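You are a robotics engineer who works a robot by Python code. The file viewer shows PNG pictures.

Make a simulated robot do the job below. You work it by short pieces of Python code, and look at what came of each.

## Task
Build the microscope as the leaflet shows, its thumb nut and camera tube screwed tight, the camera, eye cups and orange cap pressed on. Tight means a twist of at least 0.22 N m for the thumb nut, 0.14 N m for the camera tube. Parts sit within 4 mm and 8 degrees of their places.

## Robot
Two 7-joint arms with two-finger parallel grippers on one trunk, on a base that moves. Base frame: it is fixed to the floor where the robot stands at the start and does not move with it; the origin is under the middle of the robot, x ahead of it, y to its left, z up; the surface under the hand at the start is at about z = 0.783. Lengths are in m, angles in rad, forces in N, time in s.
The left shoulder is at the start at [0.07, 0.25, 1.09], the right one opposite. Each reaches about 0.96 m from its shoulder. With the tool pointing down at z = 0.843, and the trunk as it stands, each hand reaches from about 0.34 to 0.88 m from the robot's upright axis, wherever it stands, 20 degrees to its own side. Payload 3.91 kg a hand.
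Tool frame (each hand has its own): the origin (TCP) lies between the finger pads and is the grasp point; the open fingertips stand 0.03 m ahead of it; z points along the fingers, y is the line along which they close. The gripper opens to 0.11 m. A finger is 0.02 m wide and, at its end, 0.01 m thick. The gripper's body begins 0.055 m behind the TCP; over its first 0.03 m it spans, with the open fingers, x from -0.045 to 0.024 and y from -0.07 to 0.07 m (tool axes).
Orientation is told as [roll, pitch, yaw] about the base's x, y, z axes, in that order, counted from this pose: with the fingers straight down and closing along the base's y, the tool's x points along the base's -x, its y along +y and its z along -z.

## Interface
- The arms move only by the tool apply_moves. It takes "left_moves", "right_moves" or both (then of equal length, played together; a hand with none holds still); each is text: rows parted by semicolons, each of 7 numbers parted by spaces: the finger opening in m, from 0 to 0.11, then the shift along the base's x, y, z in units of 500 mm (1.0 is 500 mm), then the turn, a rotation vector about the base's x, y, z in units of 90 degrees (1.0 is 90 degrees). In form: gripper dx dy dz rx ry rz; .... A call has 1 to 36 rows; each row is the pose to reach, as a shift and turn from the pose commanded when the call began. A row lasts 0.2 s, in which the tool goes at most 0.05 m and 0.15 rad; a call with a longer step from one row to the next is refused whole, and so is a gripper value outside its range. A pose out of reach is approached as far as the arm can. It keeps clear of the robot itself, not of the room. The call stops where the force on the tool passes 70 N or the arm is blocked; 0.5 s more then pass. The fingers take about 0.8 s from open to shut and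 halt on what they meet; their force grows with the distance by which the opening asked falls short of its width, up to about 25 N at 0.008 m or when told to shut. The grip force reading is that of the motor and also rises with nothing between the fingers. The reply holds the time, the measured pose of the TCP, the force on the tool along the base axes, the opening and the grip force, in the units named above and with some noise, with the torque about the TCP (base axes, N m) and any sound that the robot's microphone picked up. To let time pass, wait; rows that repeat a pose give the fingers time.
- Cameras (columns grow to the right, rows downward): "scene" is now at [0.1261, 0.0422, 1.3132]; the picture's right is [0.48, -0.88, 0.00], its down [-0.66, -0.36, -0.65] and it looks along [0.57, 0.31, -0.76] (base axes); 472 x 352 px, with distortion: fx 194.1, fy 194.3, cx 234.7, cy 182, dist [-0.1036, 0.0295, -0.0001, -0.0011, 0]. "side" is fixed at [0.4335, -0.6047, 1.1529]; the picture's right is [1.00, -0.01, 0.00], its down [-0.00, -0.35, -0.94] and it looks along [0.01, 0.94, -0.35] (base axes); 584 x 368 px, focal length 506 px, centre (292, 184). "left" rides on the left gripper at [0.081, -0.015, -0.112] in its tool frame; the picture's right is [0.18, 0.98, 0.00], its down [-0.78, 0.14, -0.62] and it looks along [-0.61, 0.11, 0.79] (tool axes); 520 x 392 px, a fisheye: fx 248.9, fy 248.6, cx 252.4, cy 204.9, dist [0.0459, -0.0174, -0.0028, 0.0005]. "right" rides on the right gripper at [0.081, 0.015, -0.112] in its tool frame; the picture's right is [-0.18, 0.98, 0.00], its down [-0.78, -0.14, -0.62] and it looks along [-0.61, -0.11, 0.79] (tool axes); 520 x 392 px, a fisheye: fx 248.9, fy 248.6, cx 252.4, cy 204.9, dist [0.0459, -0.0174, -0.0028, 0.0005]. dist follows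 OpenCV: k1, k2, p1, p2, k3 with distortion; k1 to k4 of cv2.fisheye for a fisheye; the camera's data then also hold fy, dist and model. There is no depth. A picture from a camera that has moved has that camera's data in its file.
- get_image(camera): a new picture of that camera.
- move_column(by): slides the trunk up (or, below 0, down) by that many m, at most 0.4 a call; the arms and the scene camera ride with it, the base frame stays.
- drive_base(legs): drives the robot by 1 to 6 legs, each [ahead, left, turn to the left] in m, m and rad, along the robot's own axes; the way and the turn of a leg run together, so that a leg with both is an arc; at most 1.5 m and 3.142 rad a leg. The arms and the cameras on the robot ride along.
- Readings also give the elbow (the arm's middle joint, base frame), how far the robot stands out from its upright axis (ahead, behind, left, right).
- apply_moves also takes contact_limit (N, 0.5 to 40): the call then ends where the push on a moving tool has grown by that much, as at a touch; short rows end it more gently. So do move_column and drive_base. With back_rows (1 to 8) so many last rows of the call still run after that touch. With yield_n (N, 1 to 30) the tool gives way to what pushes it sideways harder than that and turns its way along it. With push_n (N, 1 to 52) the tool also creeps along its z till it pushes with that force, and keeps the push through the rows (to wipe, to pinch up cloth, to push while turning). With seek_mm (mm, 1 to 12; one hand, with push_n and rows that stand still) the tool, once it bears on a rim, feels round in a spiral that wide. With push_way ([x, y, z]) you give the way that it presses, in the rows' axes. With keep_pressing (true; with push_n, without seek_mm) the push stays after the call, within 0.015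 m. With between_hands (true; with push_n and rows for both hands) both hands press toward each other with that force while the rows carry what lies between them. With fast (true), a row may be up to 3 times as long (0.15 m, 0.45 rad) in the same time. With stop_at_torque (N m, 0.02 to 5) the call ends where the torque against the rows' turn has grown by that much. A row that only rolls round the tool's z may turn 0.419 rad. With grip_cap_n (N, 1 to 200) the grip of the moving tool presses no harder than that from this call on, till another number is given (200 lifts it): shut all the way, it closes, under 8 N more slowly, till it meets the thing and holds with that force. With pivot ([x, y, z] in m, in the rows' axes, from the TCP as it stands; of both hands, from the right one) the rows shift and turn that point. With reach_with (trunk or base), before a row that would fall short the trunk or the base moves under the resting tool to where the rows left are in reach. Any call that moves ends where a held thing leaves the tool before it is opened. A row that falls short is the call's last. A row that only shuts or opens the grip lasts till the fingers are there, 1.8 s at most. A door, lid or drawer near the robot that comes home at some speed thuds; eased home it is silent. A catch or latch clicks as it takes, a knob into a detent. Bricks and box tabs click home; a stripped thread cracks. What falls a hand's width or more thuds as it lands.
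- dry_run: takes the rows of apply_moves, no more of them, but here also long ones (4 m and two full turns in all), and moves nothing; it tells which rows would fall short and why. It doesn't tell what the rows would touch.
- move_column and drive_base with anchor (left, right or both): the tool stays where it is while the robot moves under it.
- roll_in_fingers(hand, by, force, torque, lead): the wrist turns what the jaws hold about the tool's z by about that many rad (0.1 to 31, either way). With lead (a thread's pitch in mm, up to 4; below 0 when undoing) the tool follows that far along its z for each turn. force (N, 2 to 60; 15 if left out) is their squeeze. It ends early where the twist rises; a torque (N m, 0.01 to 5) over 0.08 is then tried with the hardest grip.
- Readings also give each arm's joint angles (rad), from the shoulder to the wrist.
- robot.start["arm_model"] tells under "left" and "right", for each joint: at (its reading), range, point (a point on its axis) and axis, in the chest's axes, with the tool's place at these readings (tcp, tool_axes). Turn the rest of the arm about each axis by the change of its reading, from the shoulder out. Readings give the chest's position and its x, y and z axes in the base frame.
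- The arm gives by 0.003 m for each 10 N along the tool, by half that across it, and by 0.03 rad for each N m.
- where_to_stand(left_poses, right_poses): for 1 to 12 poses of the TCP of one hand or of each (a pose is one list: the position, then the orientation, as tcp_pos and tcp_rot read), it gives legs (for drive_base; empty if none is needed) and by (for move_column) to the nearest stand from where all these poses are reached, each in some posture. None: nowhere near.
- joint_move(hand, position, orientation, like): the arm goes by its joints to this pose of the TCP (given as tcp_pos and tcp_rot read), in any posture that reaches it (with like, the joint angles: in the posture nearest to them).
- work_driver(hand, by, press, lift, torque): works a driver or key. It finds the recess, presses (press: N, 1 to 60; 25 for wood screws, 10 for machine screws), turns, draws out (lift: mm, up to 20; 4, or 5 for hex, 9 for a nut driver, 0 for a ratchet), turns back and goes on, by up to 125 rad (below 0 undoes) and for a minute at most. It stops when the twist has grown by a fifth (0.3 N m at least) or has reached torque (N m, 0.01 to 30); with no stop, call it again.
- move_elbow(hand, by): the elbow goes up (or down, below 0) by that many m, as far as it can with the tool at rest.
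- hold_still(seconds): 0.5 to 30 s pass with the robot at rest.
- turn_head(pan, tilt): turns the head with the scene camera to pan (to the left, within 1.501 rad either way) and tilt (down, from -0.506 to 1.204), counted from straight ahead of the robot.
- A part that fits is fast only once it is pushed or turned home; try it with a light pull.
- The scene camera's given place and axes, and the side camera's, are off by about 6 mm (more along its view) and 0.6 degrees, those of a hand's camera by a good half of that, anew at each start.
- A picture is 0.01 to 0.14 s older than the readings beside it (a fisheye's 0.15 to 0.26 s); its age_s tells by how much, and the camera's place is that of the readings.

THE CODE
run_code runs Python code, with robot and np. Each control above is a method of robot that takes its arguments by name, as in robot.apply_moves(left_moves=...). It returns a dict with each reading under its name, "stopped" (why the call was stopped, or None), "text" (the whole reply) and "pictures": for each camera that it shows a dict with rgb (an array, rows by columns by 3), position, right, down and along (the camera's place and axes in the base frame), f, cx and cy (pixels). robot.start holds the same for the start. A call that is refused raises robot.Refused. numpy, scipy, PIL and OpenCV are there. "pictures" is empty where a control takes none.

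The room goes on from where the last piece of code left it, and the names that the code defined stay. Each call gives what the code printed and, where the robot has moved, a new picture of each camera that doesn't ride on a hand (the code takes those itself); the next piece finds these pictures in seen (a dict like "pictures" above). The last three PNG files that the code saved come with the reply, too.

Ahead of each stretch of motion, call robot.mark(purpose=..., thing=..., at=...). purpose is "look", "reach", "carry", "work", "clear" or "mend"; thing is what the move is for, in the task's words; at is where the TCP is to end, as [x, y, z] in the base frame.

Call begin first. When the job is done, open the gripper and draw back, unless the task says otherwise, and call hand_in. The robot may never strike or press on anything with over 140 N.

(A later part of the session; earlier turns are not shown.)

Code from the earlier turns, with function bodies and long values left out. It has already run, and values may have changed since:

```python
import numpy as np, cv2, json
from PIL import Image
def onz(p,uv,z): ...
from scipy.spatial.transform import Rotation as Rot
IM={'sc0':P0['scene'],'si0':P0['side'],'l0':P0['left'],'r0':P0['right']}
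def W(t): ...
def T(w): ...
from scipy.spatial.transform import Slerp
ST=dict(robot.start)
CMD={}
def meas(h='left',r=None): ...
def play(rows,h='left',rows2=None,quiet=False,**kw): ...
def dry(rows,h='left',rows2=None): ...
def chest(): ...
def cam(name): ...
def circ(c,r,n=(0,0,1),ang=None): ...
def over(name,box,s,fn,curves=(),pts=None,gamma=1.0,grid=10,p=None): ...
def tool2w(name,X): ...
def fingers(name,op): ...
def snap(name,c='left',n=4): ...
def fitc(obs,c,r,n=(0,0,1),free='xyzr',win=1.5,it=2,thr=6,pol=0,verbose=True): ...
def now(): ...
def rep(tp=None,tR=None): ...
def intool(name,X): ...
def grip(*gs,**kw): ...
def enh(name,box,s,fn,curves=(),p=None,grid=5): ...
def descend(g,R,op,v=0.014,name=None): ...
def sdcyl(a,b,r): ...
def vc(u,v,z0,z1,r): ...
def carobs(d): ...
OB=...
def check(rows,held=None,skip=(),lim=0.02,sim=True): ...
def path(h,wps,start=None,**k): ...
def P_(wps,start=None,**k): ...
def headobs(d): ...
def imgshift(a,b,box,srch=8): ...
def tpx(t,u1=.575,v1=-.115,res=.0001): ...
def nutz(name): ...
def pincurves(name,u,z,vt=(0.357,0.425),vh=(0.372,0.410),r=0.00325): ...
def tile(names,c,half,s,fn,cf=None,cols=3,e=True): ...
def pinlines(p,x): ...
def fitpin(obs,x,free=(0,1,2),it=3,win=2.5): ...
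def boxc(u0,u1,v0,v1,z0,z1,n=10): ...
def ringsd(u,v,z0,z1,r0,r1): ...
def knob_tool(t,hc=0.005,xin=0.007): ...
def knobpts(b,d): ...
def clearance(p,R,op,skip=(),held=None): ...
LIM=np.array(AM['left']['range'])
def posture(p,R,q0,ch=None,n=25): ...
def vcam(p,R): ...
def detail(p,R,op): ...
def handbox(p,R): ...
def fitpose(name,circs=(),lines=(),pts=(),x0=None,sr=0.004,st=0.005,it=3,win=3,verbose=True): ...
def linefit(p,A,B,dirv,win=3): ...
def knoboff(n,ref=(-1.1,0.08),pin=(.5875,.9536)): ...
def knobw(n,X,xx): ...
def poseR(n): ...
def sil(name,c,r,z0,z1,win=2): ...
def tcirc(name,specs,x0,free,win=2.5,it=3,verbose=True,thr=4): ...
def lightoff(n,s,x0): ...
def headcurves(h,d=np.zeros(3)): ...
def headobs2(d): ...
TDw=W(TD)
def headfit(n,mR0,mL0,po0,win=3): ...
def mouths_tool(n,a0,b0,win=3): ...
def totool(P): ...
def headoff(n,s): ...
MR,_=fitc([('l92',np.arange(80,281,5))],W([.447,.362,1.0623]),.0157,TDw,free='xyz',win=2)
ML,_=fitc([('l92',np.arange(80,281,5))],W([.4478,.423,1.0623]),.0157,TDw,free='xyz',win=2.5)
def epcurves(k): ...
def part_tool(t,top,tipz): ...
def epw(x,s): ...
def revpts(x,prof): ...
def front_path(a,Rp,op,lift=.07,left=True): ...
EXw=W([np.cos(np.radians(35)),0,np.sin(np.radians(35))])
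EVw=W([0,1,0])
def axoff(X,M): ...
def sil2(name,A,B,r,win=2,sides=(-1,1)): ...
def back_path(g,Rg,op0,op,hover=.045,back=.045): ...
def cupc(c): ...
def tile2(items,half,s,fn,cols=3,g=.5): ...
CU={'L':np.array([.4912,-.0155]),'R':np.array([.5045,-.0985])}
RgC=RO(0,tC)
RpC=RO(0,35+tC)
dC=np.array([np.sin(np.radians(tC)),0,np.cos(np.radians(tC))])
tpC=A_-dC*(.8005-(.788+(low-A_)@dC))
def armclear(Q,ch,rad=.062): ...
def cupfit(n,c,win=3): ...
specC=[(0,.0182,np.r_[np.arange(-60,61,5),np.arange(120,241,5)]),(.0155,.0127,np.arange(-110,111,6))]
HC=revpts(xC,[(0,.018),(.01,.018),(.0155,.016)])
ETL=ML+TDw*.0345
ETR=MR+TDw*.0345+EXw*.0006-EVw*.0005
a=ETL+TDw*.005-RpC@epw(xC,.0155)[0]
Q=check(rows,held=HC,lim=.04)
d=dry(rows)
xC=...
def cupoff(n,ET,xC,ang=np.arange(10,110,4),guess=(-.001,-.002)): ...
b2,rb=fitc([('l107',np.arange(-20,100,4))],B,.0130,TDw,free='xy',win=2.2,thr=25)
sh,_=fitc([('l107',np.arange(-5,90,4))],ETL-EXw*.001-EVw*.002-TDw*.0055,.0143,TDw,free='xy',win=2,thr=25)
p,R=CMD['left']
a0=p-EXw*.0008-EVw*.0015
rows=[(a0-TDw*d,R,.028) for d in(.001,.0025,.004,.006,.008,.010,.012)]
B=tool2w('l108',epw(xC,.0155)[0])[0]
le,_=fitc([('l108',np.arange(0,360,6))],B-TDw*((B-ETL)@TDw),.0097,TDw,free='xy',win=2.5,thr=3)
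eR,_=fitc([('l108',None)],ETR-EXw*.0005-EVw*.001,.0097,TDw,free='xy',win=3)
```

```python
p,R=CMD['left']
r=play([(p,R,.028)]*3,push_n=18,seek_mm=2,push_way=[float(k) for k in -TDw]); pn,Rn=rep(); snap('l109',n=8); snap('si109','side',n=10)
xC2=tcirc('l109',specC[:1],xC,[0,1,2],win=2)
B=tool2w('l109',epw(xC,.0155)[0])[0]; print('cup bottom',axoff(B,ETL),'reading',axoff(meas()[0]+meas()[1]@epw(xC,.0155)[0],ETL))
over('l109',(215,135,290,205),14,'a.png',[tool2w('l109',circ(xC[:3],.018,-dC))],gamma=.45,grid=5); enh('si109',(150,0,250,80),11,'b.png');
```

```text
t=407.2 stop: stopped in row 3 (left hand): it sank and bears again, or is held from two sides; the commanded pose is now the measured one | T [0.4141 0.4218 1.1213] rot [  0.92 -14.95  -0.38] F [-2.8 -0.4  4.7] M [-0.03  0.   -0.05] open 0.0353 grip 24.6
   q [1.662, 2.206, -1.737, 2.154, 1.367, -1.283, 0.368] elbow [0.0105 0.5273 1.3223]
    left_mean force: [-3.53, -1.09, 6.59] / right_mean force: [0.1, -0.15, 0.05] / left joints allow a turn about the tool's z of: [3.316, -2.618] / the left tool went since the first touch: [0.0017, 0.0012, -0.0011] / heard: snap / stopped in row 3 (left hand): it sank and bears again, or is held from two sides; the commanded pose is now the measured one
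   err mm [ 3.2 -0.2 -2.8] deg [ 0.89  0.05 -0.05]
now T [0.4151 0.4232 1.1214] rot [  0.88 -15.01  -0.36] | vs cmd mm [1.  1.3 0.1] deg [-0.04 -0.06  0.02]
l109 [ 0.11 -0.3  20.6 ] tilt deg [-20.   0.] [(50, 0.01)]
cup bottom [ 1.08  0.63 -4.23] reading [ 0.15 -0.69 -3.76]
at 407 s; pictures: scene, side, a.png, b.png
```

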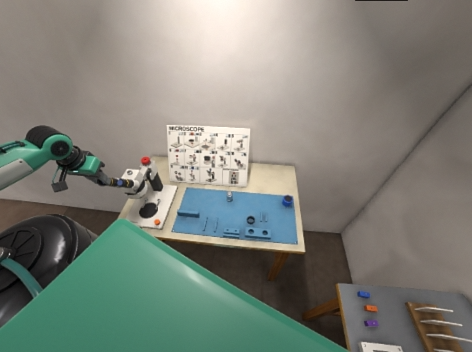

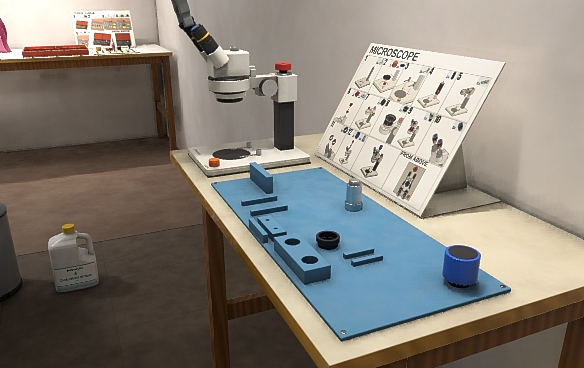

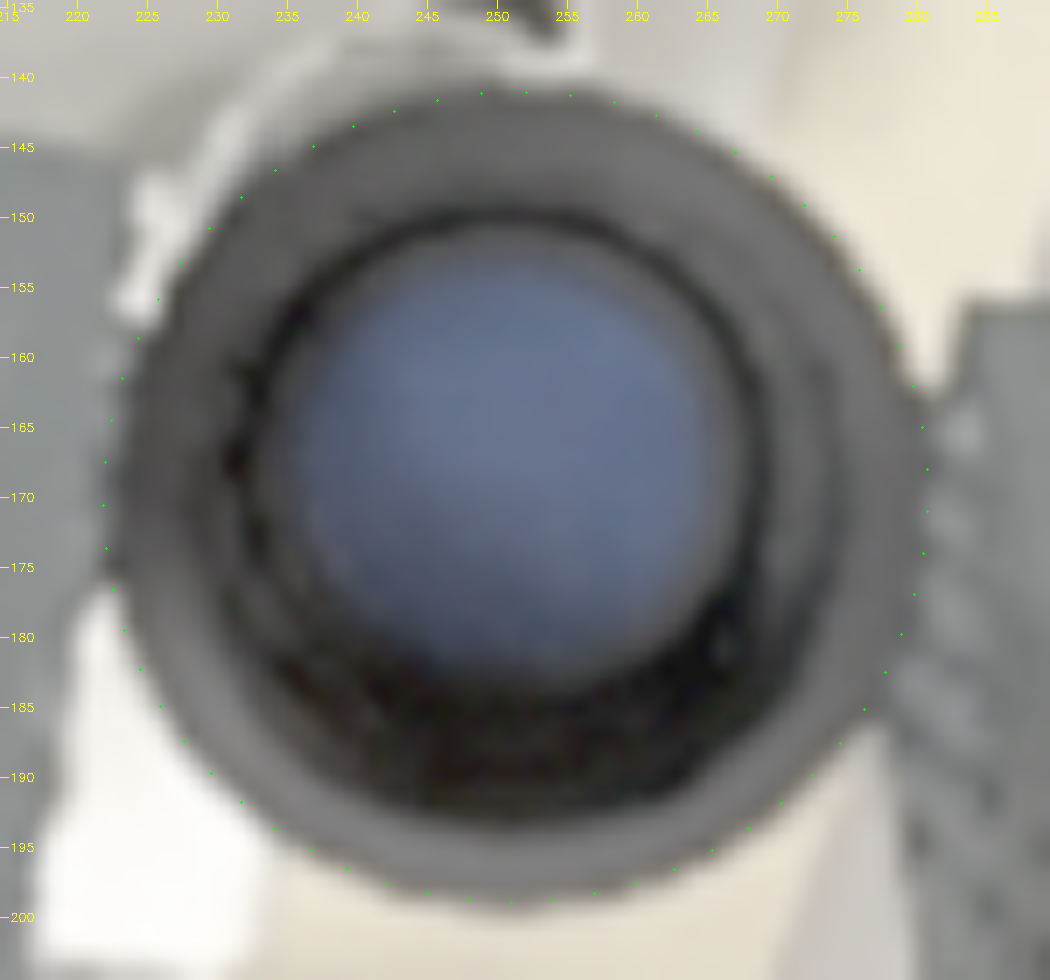

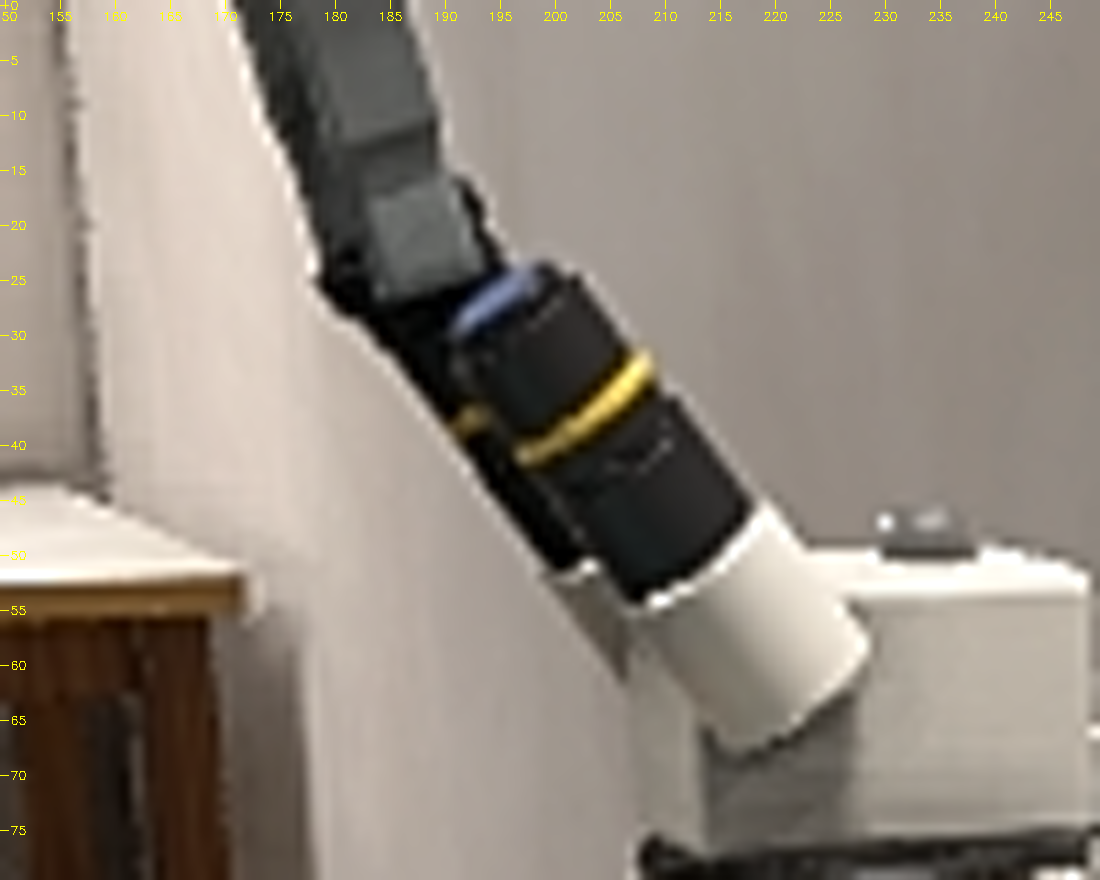

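```python
p,R=CMD['left']
r=play([(p+TDw*d,R,.028) for d in(.002,.004,.005,.005)],contact_limit=12); rep(); snap('l110',n=8); snap('si110','side',n=10)
print('lens in cup',imgshift('l109','l110',(234,150,268,185),4),'head',imgshift('l109','l110',(185,100,250,130),6))
Image.fromarray(np.hstack([enh(s,(170,10,225,65),12,None) for s in('si109','si110')])).save('b.png')
Image.fromarray(np.hstack([over(s,(205,125,295,205),8,None,gamma=.5) for s in('l109','l110')])).save('a.png')
```

```text
t=408.1 stop: None | T [0.4129 0.4212 1.1224] rot [  0.92 -14.9   -0.33] F [ 0.2 -0.2 -1.1] M [0.   0.01 0.  ] open 0.0353 grip 24.4
   q [1.66, 2.213, -1.728, 2.161, 1.37, -1.288, 0.368] elbow [0.0102 0.5279 1.3245]
    left joints allow a turn about the tool's z of: [3.316, -2.618]
   err mm [ 1.6 -0.6 -3. ] deg [0.   0.06 0.06]
now T [0.4136 0.422  1.1228] rot [  0.85 -15.05  -0.23] | vs cmd mm [ 2.4  0.2 -2.6] deg [-0.07 -0.1   0.14]
lens in cup (np.float64(0.0), np.float64(0.0), 1.0) head (np.float64(-0.25), np.float64(-0.25), 0.98)
at 408 s; pictures: scene, side, b.png, a.png
```

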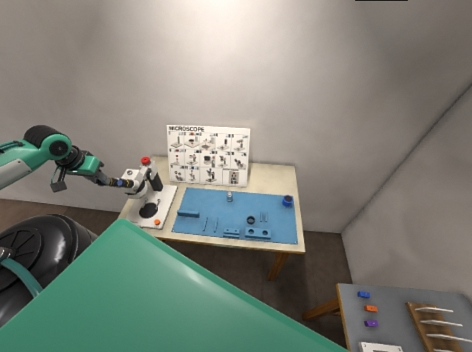

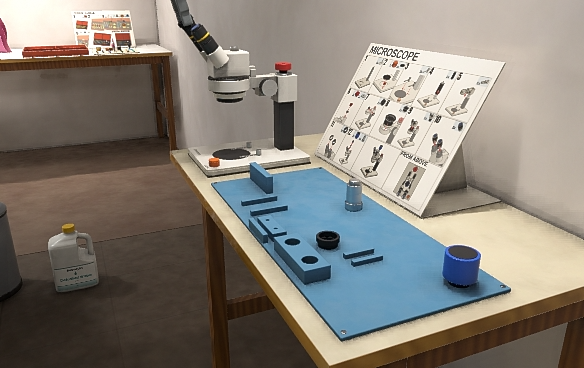

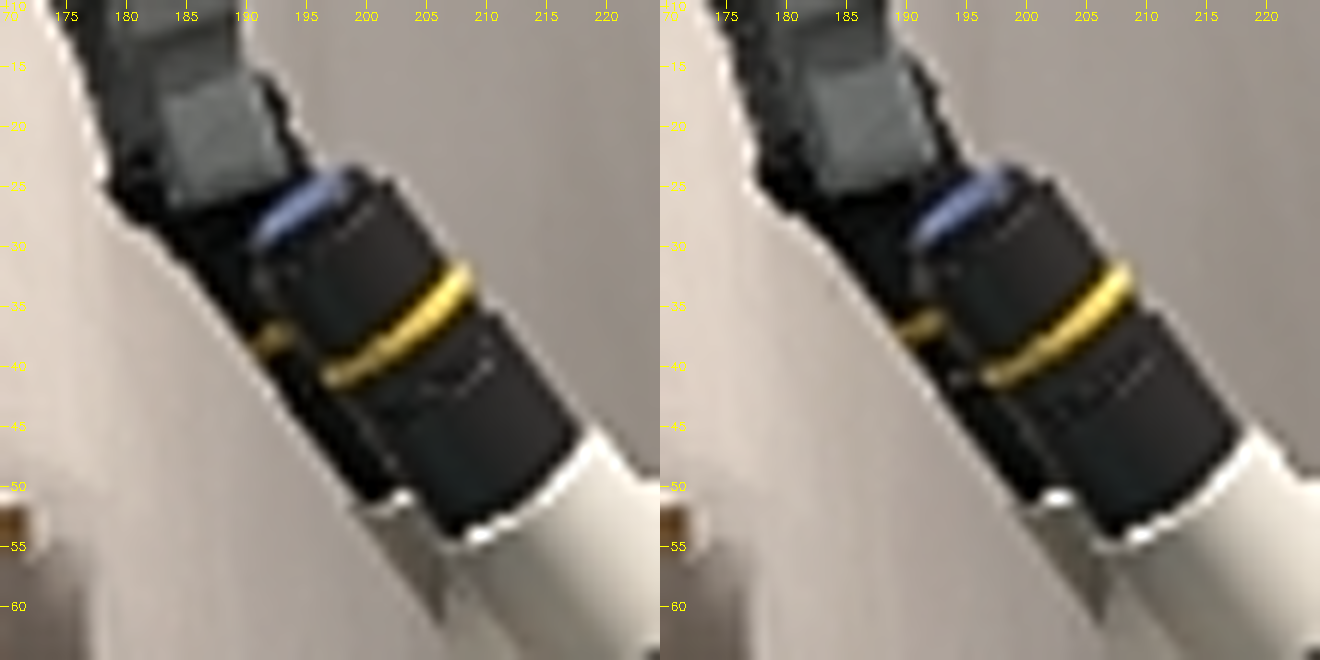

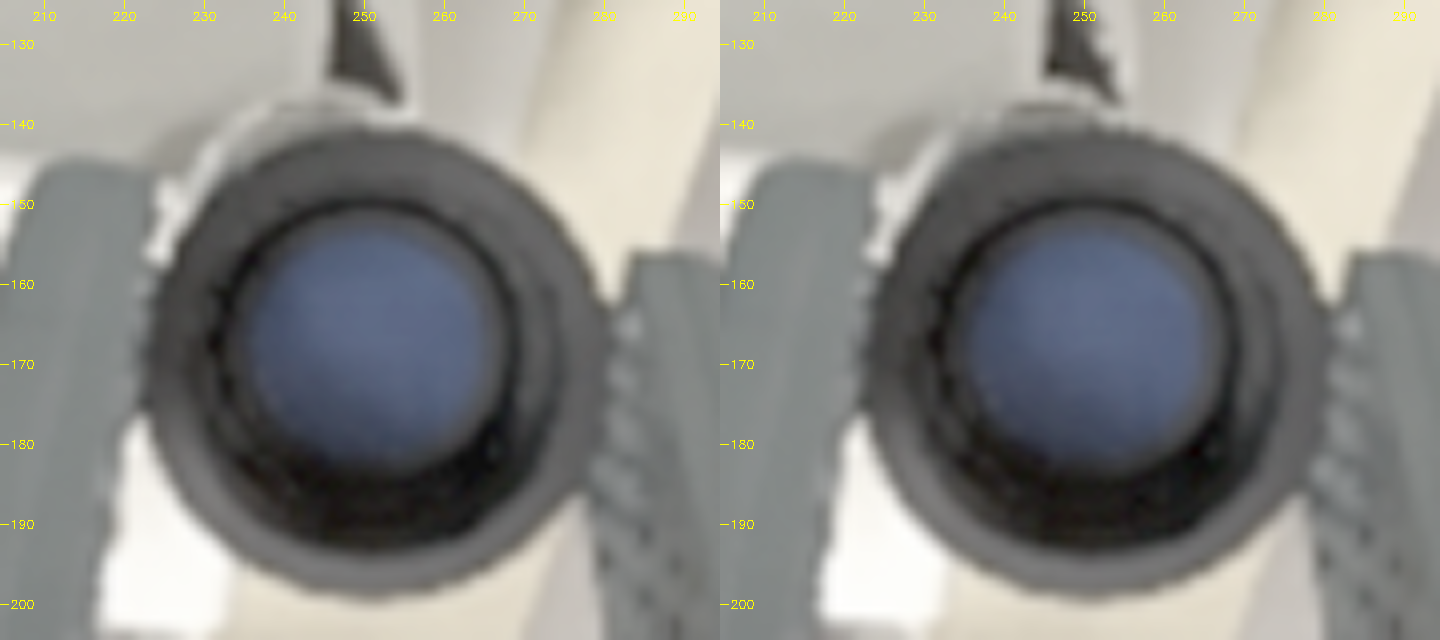

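```python
def resync():
    pn,Rn=now(); pm,Rm=meas('left'); CMD['left']=((pn+pm)/2,Slerp([0,1],Rot.from_matrix([Rn,Rm]))(.5).as_matrix())
resync(); p,R=CMD['left']
play([(p-TDw*d,R,.028) for d in(.002,.003,.003)])
OB['cupLm']=[sdcyl(T(ML+TDw*.029),T(ML+TDw*.045),.018)]
gC=W([*CU['R'],.8005])-RgC@tpC
rows=back_path(gC,RgC,.046,.05,hover=.032,back=.035)
p0,R0c=CMD['left']; Q=check([(p0,R0c,.046)]+rows,lim=.03); print(armclear(Q,chest())); d=dry(rows)
if 'every row is in reach' in d['text'] and np.minimum(Q-LIM[:,0],LIM[:,1]-Q).min()>0.08:
    robot.mark(purpose="clear",thing="eye cup",at=[float(k) for k in p0+TDw*.035])
    grip(.046)
    robot.mark(purpose="reach",thing="second eye cup",at=[float(k) for k in gC])
    play(rows); rep(); snap('l111',n=6)
    over('l111',(130,60,390,260),4,'a.png',[circ(W([*CU['R'],.8005]),.0183)]+fingers('l111',ST['left_opening']),gamma=.7)
    snap('si111','side',n=10); enh('si111',(150,0,250,80),11,'b.png')
```

```text
t=409.0 stop: None | T [0.414  0.4223 1.1202] rot [  0.86 -15.18  -0.33] F [ 1.4 -1.6  1.1] M [-0.07 -0.1  -0.04] open 0.0353 grip 25.1
   q [1.66, 2.211, -1.735, 2.155, 1.368, -1.278, 0.367] elbow [0.0101 0.5292 1.3222]
    left joints allow a turn about the tool's z of: [3.316, -2.618]
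   err mm [-1.   0.7  0.1] deg [-0.02 -0.21 -0.05]
23 rows; near: {'fing-epLm': (7.9, 0), 'fing-epRm': (12.6, 0), 'fing-cupLm': (4.1, 0), 'fing-cupR': (22.4, 21), 'fing-rails': (29.7, 21)}
  q end [ 1.15  0.59 -1.76  1.33  1.66 -1.23  1.09] min margin [1.31 0.33 0.8  0.28 1.17 0.47 1.81]
(0.116, 'cups', 19)
22 rows: every row is in reach
t=409.5 stop: None | T [0.4138 0.4225 1.1204] rot [  0.86 -15.18  -0.33] F [ 0.1  0.1 -0.1] M [ 0.01 -0.01 -0.01] open 0.0455 grip 0.1
   q [1.66, 2.21, -1.735, 2.155, 1.368, -1.278, 0.367] elbow [0.0095 0.5275 1.3258]
    left_mean force: [0.49, -0.24, 0.05] / right_mean force: [0.02, 0.09, 0.02] / left joints allow a turn about the tool's z of: [3.316, -2.618]
   err mm [-1.1  0.8  0.3] deg [-0.02 -0.21 -0.05]
t=414.7 stop: None | T [ 0.5117 -0.0948  0.8539] rot [-0.06 20.    0.08] F [ 0.2 -0.4  0.3] M [0.   0.   0.02] open 0.0505 grip 0.1
   q [1.171, 0.602, -1.778, 1.358, 1.663, -1.215, 1.11] elbow [0.4535 0.2091 1.211 ]
    left joints allow a turn about the tool's z of: [4.014, -1.92]
   err mm [0.2 3.7 0.9] deg [-0.05 -0.    0.1 ]
now T [ 0.5109 -0.0959  0.8528] rot [-0.11 19.94  0.09] | vs cmd mm [-0.6  2.6 -0.3] deg [-0.11 -0.06  0.13]
at 415 s; pictures: scene, side, a.png, b.png
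```

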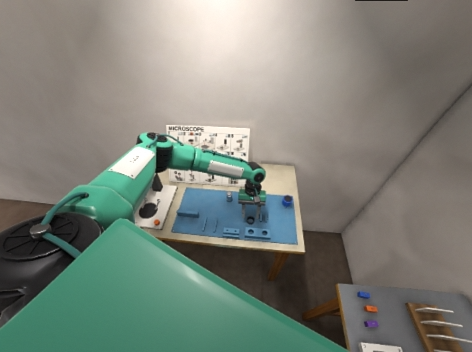

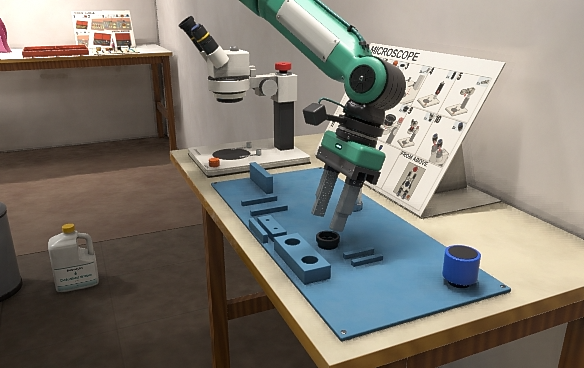

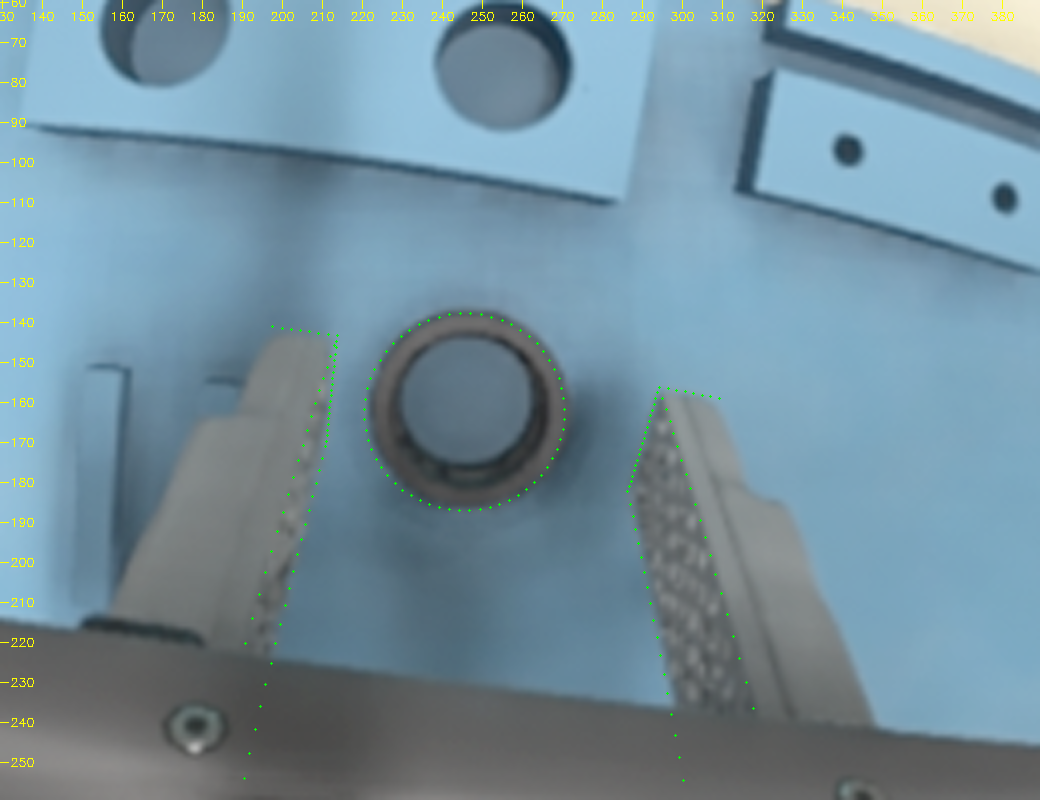

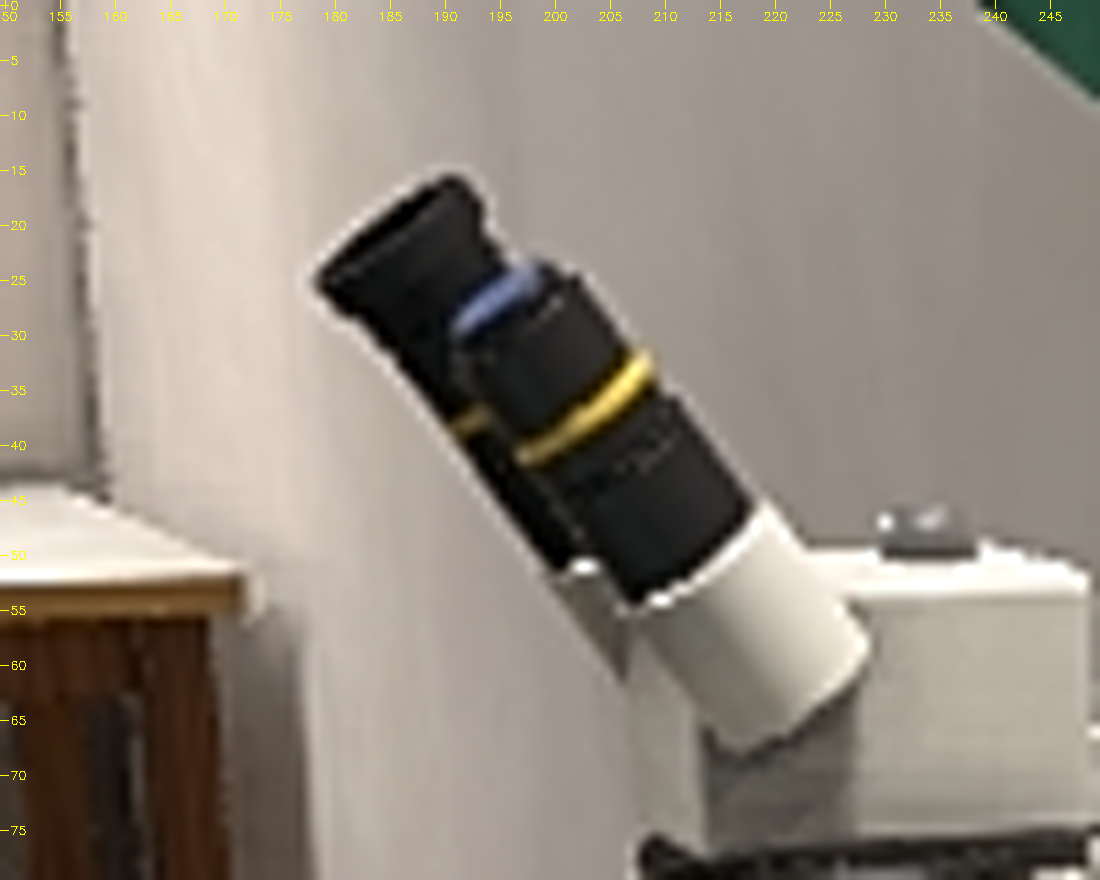

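```python
cC,rr=fitc([('l111',None)],onz(cam('l111'),(246.2,162),.8005),.0183,free='xy',win=2)
pn,_=IM['l111']['tcp']; g=cC-RgC@tpC+0.6*(CMD['left'][0]-pn)*[1,1,0]
descend(g,RgC,.047,v=.014,name='l112')
xC=tcirc('l112',[(0,.018,np.arange(0,360,6))],[*intool('l112',cC),np.radians(-20),0],[0,1],win=3); print('want',tpC*1000)
over('l112',(170,90,350,230),5,'a.png',[tool2w('l112',circ(epw(xC,s)[0],r,-epw(xC,0)[1])) for s,r in((0,.018),(0,.0145))]+fingers('l112',ST['left_opening']),gamma=.7)
if abs(xC[1])<.002 and abs(xC[0])<.003:
    grip(.041,.028); snap('l113',n=8); rep()
    xC=tcirc('l113',specC,[xC[0],0,xC[2],np.radians(-20),0],[0,1],win=2.5)
    over('l113',(170,90,350,230),5,'b.png',[tool2w('l113',circ(epw(xC,s)[0],r,-epw(xC,0)[1])) for s,r in((0,.018),(.0155,.0127))],gamma=.7)
```

```text
fit [ 0.5037 -0.098   0.8005] r 0.0183 n [43] med 0.21
t=416.0 stop: None | T [ 0.5105 -0.0993  0.8215] rot [ 0.   20.    0.13] F [ 0.   0.5 -0.4] M [ 0.03 -0.04 -0.01] open 0.0475 grip 0.1
   q [1.121, 0.562, -1.775, 1.278, 1.653, -1.189, 1.073] elbow [0.4459 0.1945 1.1924]
    left joints allow a turn about the tool's z of: [4.014, -1.92]
   err mm [-0.6  0.3  0.5] deg [ 0.   -0.    0.13]
now T [ 0.5117 -0.0982  0.822 ] rot [-0.01 20.2   0.15] | vs cmd mm [0.6 1.3 1. ] deg [-0.01  0.2   0.15]
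l112 [-0.92 -1.05 22.95] tilt deg [-20.   0.] [(49, -0.36)]
want [-0.4266  0.     21.6822]
t=417.3 stop: None | T [ 0.5104 -0.0992  0.8214] rot [ 0.23 19.71  0.19] F [-0.  -0.1  0.5] M [ 0.   -0.07 -0.01] open 0.0351 grip 22.3
   q [1.122, 0.562, -1.778, 1.281, 1.644, -1.189, 1.08] elbow [0.4456 0.1974 1.19  ]
    left_mean force: [0.01, 0.13, 0.06] / right_mean force: [0.07, -0.12, 0.08] / left joints allow a turn about the tool's z of: [4.014, -1.92]
   err mm [-0.7  0.3  0.4] deg [ 0.22 -0.29  0.11]
now T [ 0.5103 -0.099   0.8219] rot [ 0.22 19.68  0.21] | vs cmd mm [-0.8  0.5  0.9] deg [ 0.21 -0.32  0.13]
l113 [-1.23  0.16 22.95] tilt deg [-20.   0.] [(37, -0.57), (37, -0.1)]
at 417 s; pictures: scene, side, a.png, b.png
```

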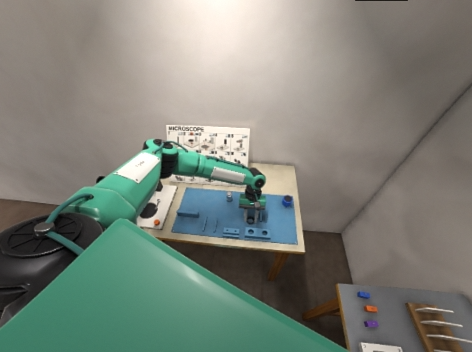

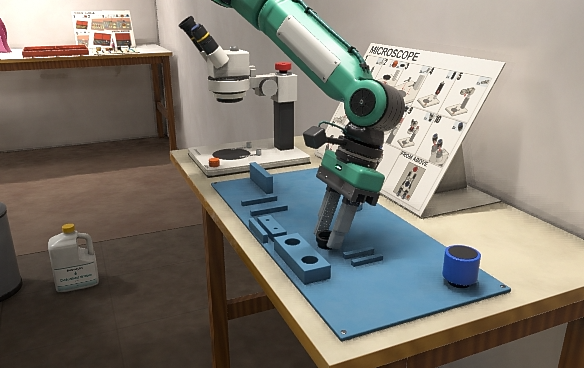

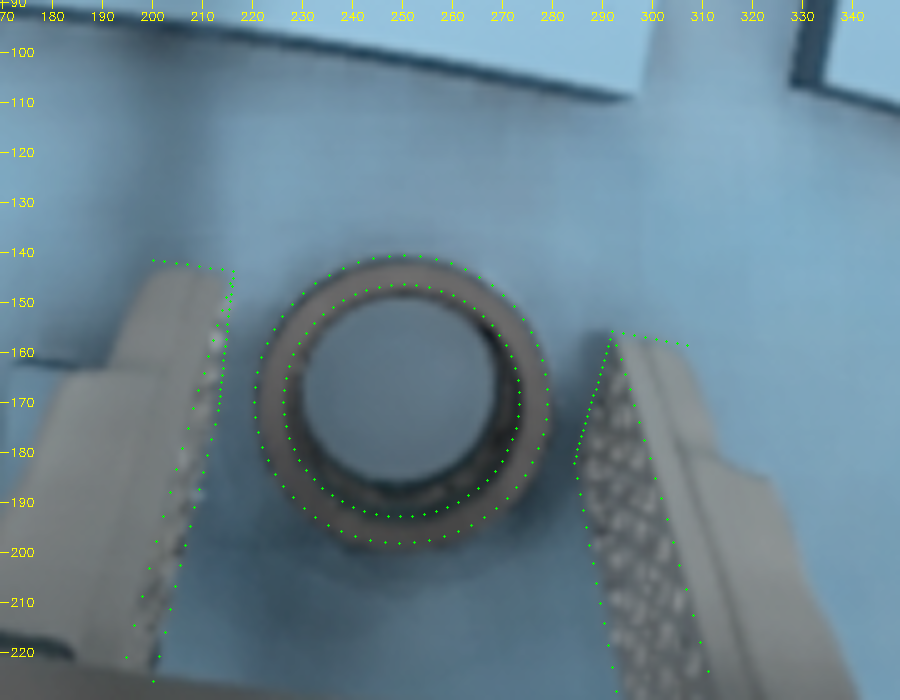

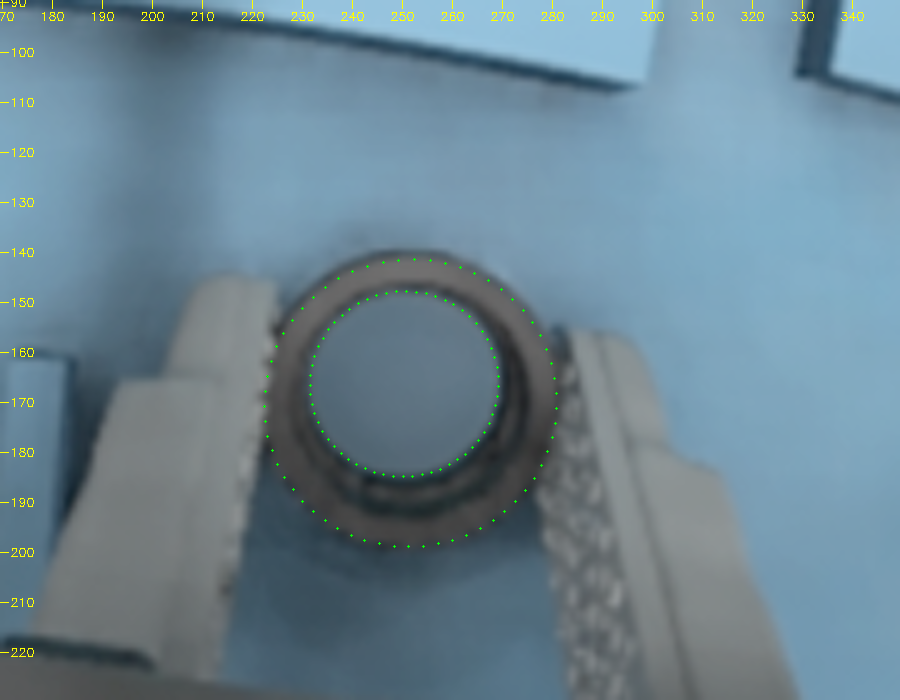

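```python
HC=revpts(xC,[(0,.018),(.01,.018),(.0155,.016)]); OB.pop('cupR',None)
a=ETR-EVw*.0006+TDw*.006-RpC@epw(xC,.0155)[0]
rows=front_path(a,RpC,.027,lift=.06); Q=check(rows,held=HC,lim=.03); d=dry(rows)
if 'every row is in reach' in d['text'] and np.minimum(Q-LIM[:,0],LIM[:,1]-Q).min()>0.08:
    robot.mark(purpose="carry",thing="second eye cup",at=[float(k) for k in a-TDw*.01])
    play(rows); rep(); snap('l114',n=8); snap('si114','side',n=10)
    xC=tcirc('l114',specC[:1],xC,[0,1],win=2.5)
    cs=[circ(ETR,.0097,TDw)]+[tool2w('l114',circ(epw(xC,s)[0],r,-epw(xC,0)[1])) for s,r in((0,.018),(.0155,.013))]
    over('l114',(215,130,295,210),13,'a.png',cs,gamma=.45,grid=5); enh('si114',(150,0,250,80),11,'b.png')
    print('cup bottom',axoff(tool2w('l114',epw(xC,.0155)[0])[0],ETR))
```

```text
23 rows; near: {'fing-table': (5.3, 0), 'fing-eph': (29.4, 0), 'fing-rails': (14.9, 0), 'held-table': (-0.5, 0), 'held-eph': (24.4, 0), 'held-rails': (24.8, 0), 'held-epRm': (5.5, 21), 'fing-cupLm': (16.9, 21), 'fing-epRm': (11.8, 21), 'held-cupLm': (26.2, 21), 'fing-epLm': (23.6, 21)}
  q end [ 1.6   2.16 -1.7   2.28  1.36 -1.28  0.55] min margin [1.35 0.38 0.79 0.19 1.2  0.5  1.78]
23 rows: every row is in reach
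t=422.8 stop: None | T [0.407  0.3608 1.1306] rot [  0.06 -15.07  -0.15] F [-0.3  0.7  0.3] M [-0.01  0.   -0.01] open 0.0351 grip 22.2
   q [1.644, 2.166, -1.709, 2.293, 1.351, -1.314, 0.548] elbow [0.0264 0.533  1.3282]
    left joints allow a turn about the tool's z of: [3.491, -2.443]
   err mm [-1.3 -0.   0.2] deg [ 0.06 -0.07 -0.14]
now T [0.4066 0.3628 1.1306] rot [  0.09 -15.06  -0.09] | vs cmd mm [-1.6  2.   0.3] deg [ 0.09 -0.06 -0.06]
l114 [-0.47 -0.12 22.95] tilt deg [-20.   0.] [(50, -0.34)]
cup bottom [-1.81  1.13  7.36]
at 423 s; pictures: scene, side, a.png, b.png
```

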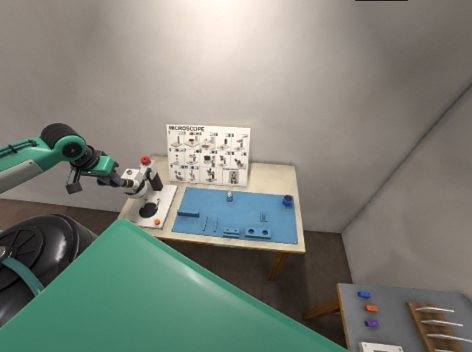

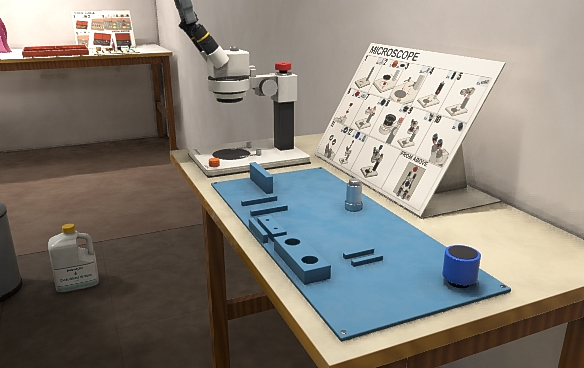

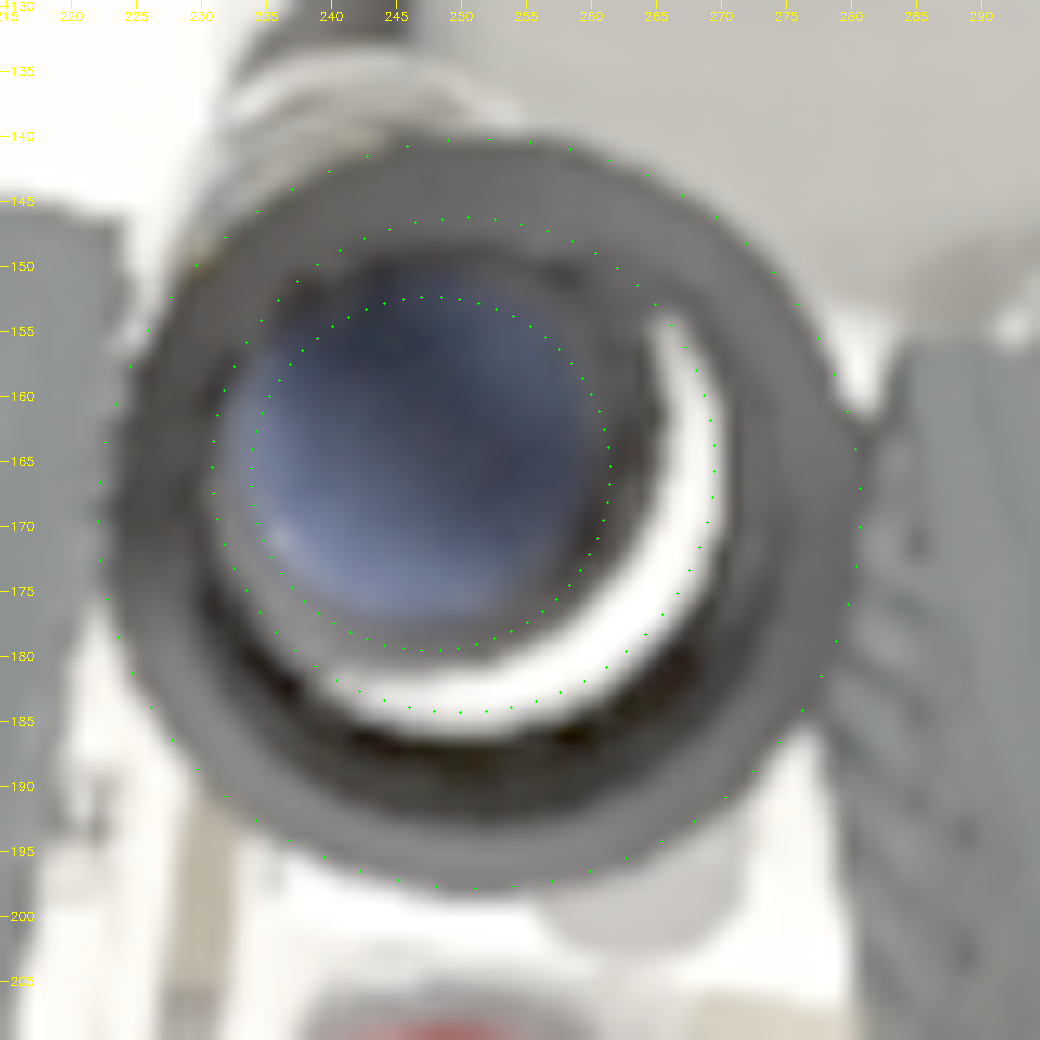

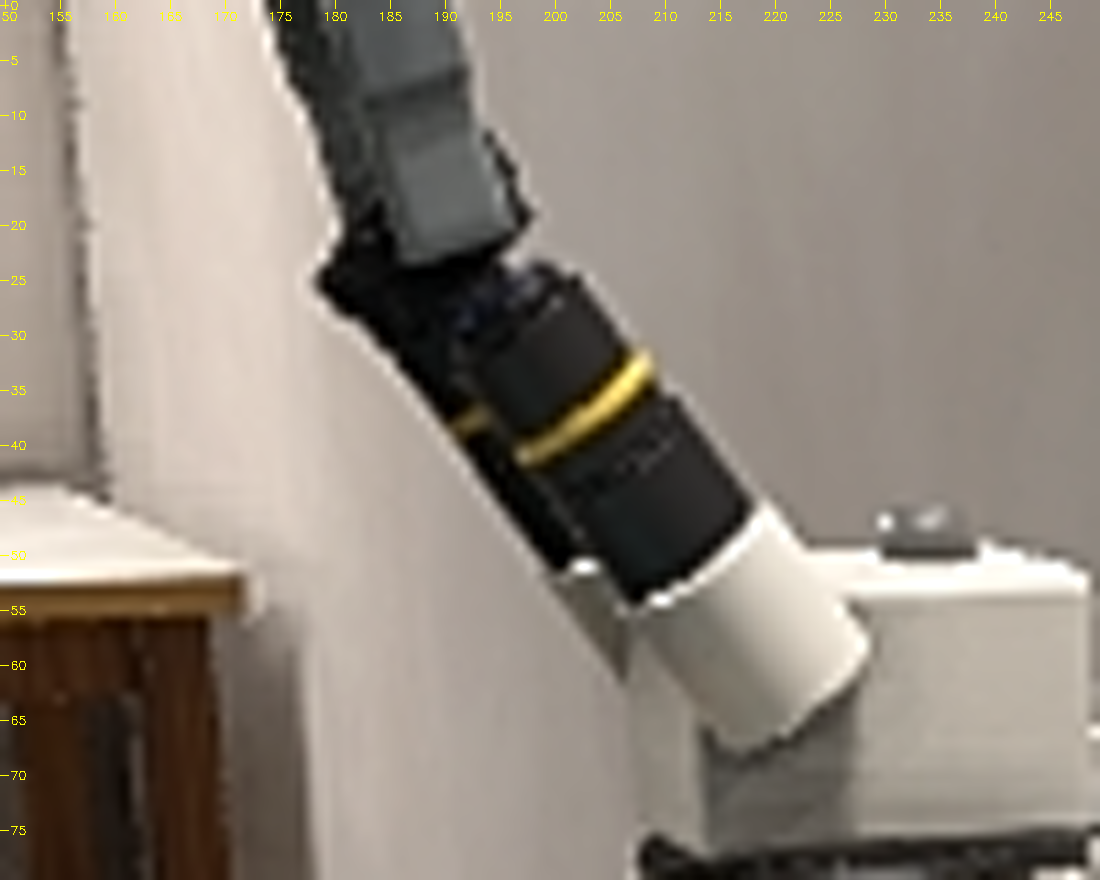

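```python
B=tool2w('l114',epw(xC,.0155)[0])[0]
b2,rb=fitc([('l114',np.arange(-20,100,4))],B,.0130,TDw,free='xy',win=2.2,thr=25)
le,_=fitc([('l114',np.arange(0,360,6))],ETR-EXw*.002-EVw*.0013,.0097,TDw,free='xy',win=1.5,thr=3)
off=axoff(le,b2); print('lens-bore',off)
p,R=CMD['left']; a0=p+EXw*off[0]*.0006+EVw*off[1]*.00062
rows=[(a0-TDw*d,R,.027) for d in(.001,.003,.005,.007,.009,.011,.013)]
robot.mark(purpose="work",thing="second eye cup",at=[float(k) for k in rows[-1][0]])
r=play(rows,contact_limit=4); pn,Rn=rep(); snap('l115',n=8)
B=tool2w('l115',epw(xC,.0155)[0])[0]; print('cup bottom',axoff(B,ETR))
le,_=fitc([('l115',np.arange(0,360,6))],B-TDw*((B-ETR)@TDw),.0097,TDw,free='xy',win=2.5,thr=3); print('lens',axoff(le,ETR))
over('l115',(215,135,290,205),14,'a.png',[circ(B,.013,TDw),circ(le,.0097,TDw)],gamma=.45,grid=5);
```

```text
fit [0.4225 0.3628 1.0963] r 0.0130 n [30] med 0.11
fit [0.4262 0.3603 1.0898] r 0.0097 n [55] med 0.55
lens-bore [-0.7  -2.52 -7.36]
t=424.5 stop: None | T [0.4152 0.3592 1.1205] rot [  0.29 -15.13  -0.04] F [-1.5  0.5  1.7] M [0.07 0.02 0.03] open 0.0351 grip 22.4
   q [1.635, 2.138, -1.735, 2.278, 1.326, -1.288, 0.571] elbow [0.0368 0.5325 1.3295]
    left joints allow a turn about the tool's z of: [3.491, -2.443] / heard: snap
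   err mm [-0.1  0.   1. ] deg [ 0.28 -0.13  0.04]
now T [0.4151 0.3602 1.1209] rot [  0.29 -15.11   0.02] | vs cmd mm [-0.2  1.   1.4] deg [ 0.28 -0.11  0.09]
cup bottom [-0.44 -1.28 -5.5 ]
fit [0.4274 0.3606 1.0907] r 0.0097 n [38] med 0.32
lens [-0.31 -0.9  -0.  ]
at 425 s; pictures: scene, side, a.png
```

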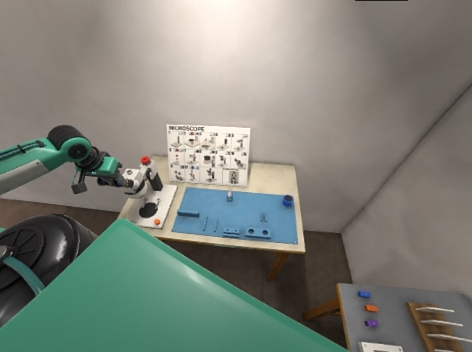

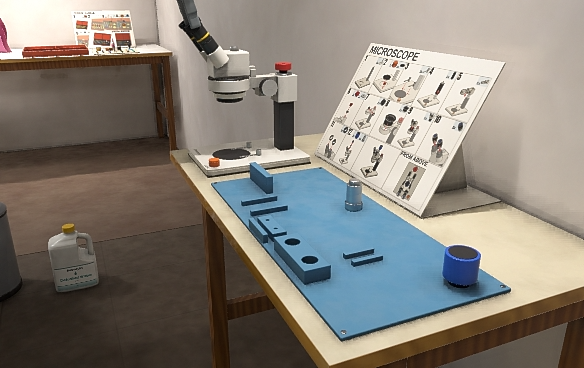

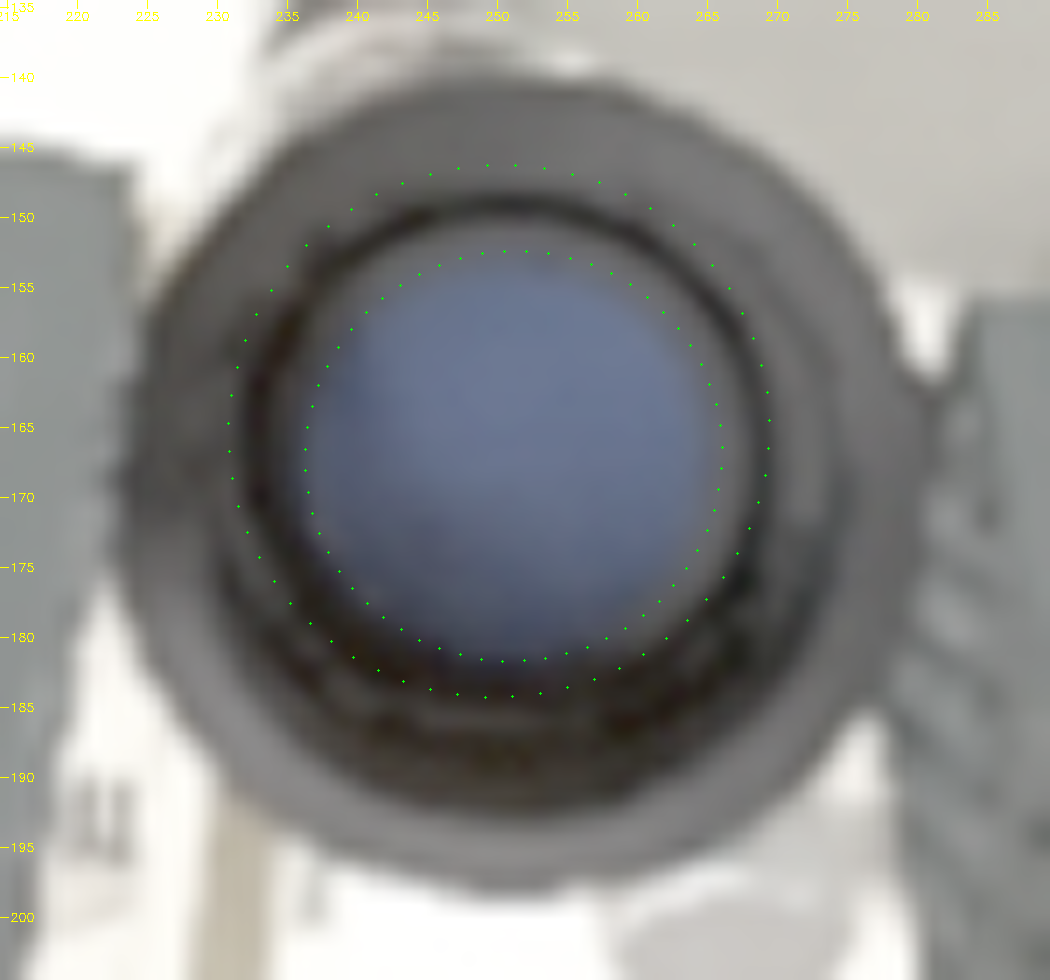

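```python
snap('si115','side',n=10)
p,R=CMD['left']
r=play([(p+TDw*d,R,.027) for d in(.002,.004,.004)],contact_limit=12); rep(); snap('l116',n=8); snap('si116','side',n=10)
print('lens in cup',imgshift('l115','l116',(234,150,268,185),4),'band',imgshift('si115','si116',(197,31,208,43),3))
Image.fromarray(np.hstack([enh(s,(170,10,225,65),12,None) for s in('si115','si116')])).save('b.png')
```

```text
t=425.6 stop: None | T [0.4133 0.3595 1.1224] rot [  0.11 -15.13  -0.1 ] F [ 0.1 -0.1 -0.2] M [-0.01  0.   -0.01] open 0.0351 grip 22.3
   q [1.634, 2.145, -1.726, 2.281, 1.337, -1.292, 0.564] elbow [0.0336 0.5335 1.3268]
    left joints allow a turn about the tool's z of: [3.491, -2.443]
   err mm [ 0.2  0.3 -0.4] deg [ 0.11 -0.13 -0.07]
now T [0.4125 0.3608 1.123 ] rot [  0.13 -15.08  -0.12] | vs cmd mm [-0.6  1.5  0.2] deg [ 0.13 -0.08 -0.08]
lens in cup (np.float64(-0.25), np.float64(-0.25), 0.97) band (np.float64(-0.5), np.float64(-1.25), 0.99)
at 426 s; pictures: scene, side, b.png
```

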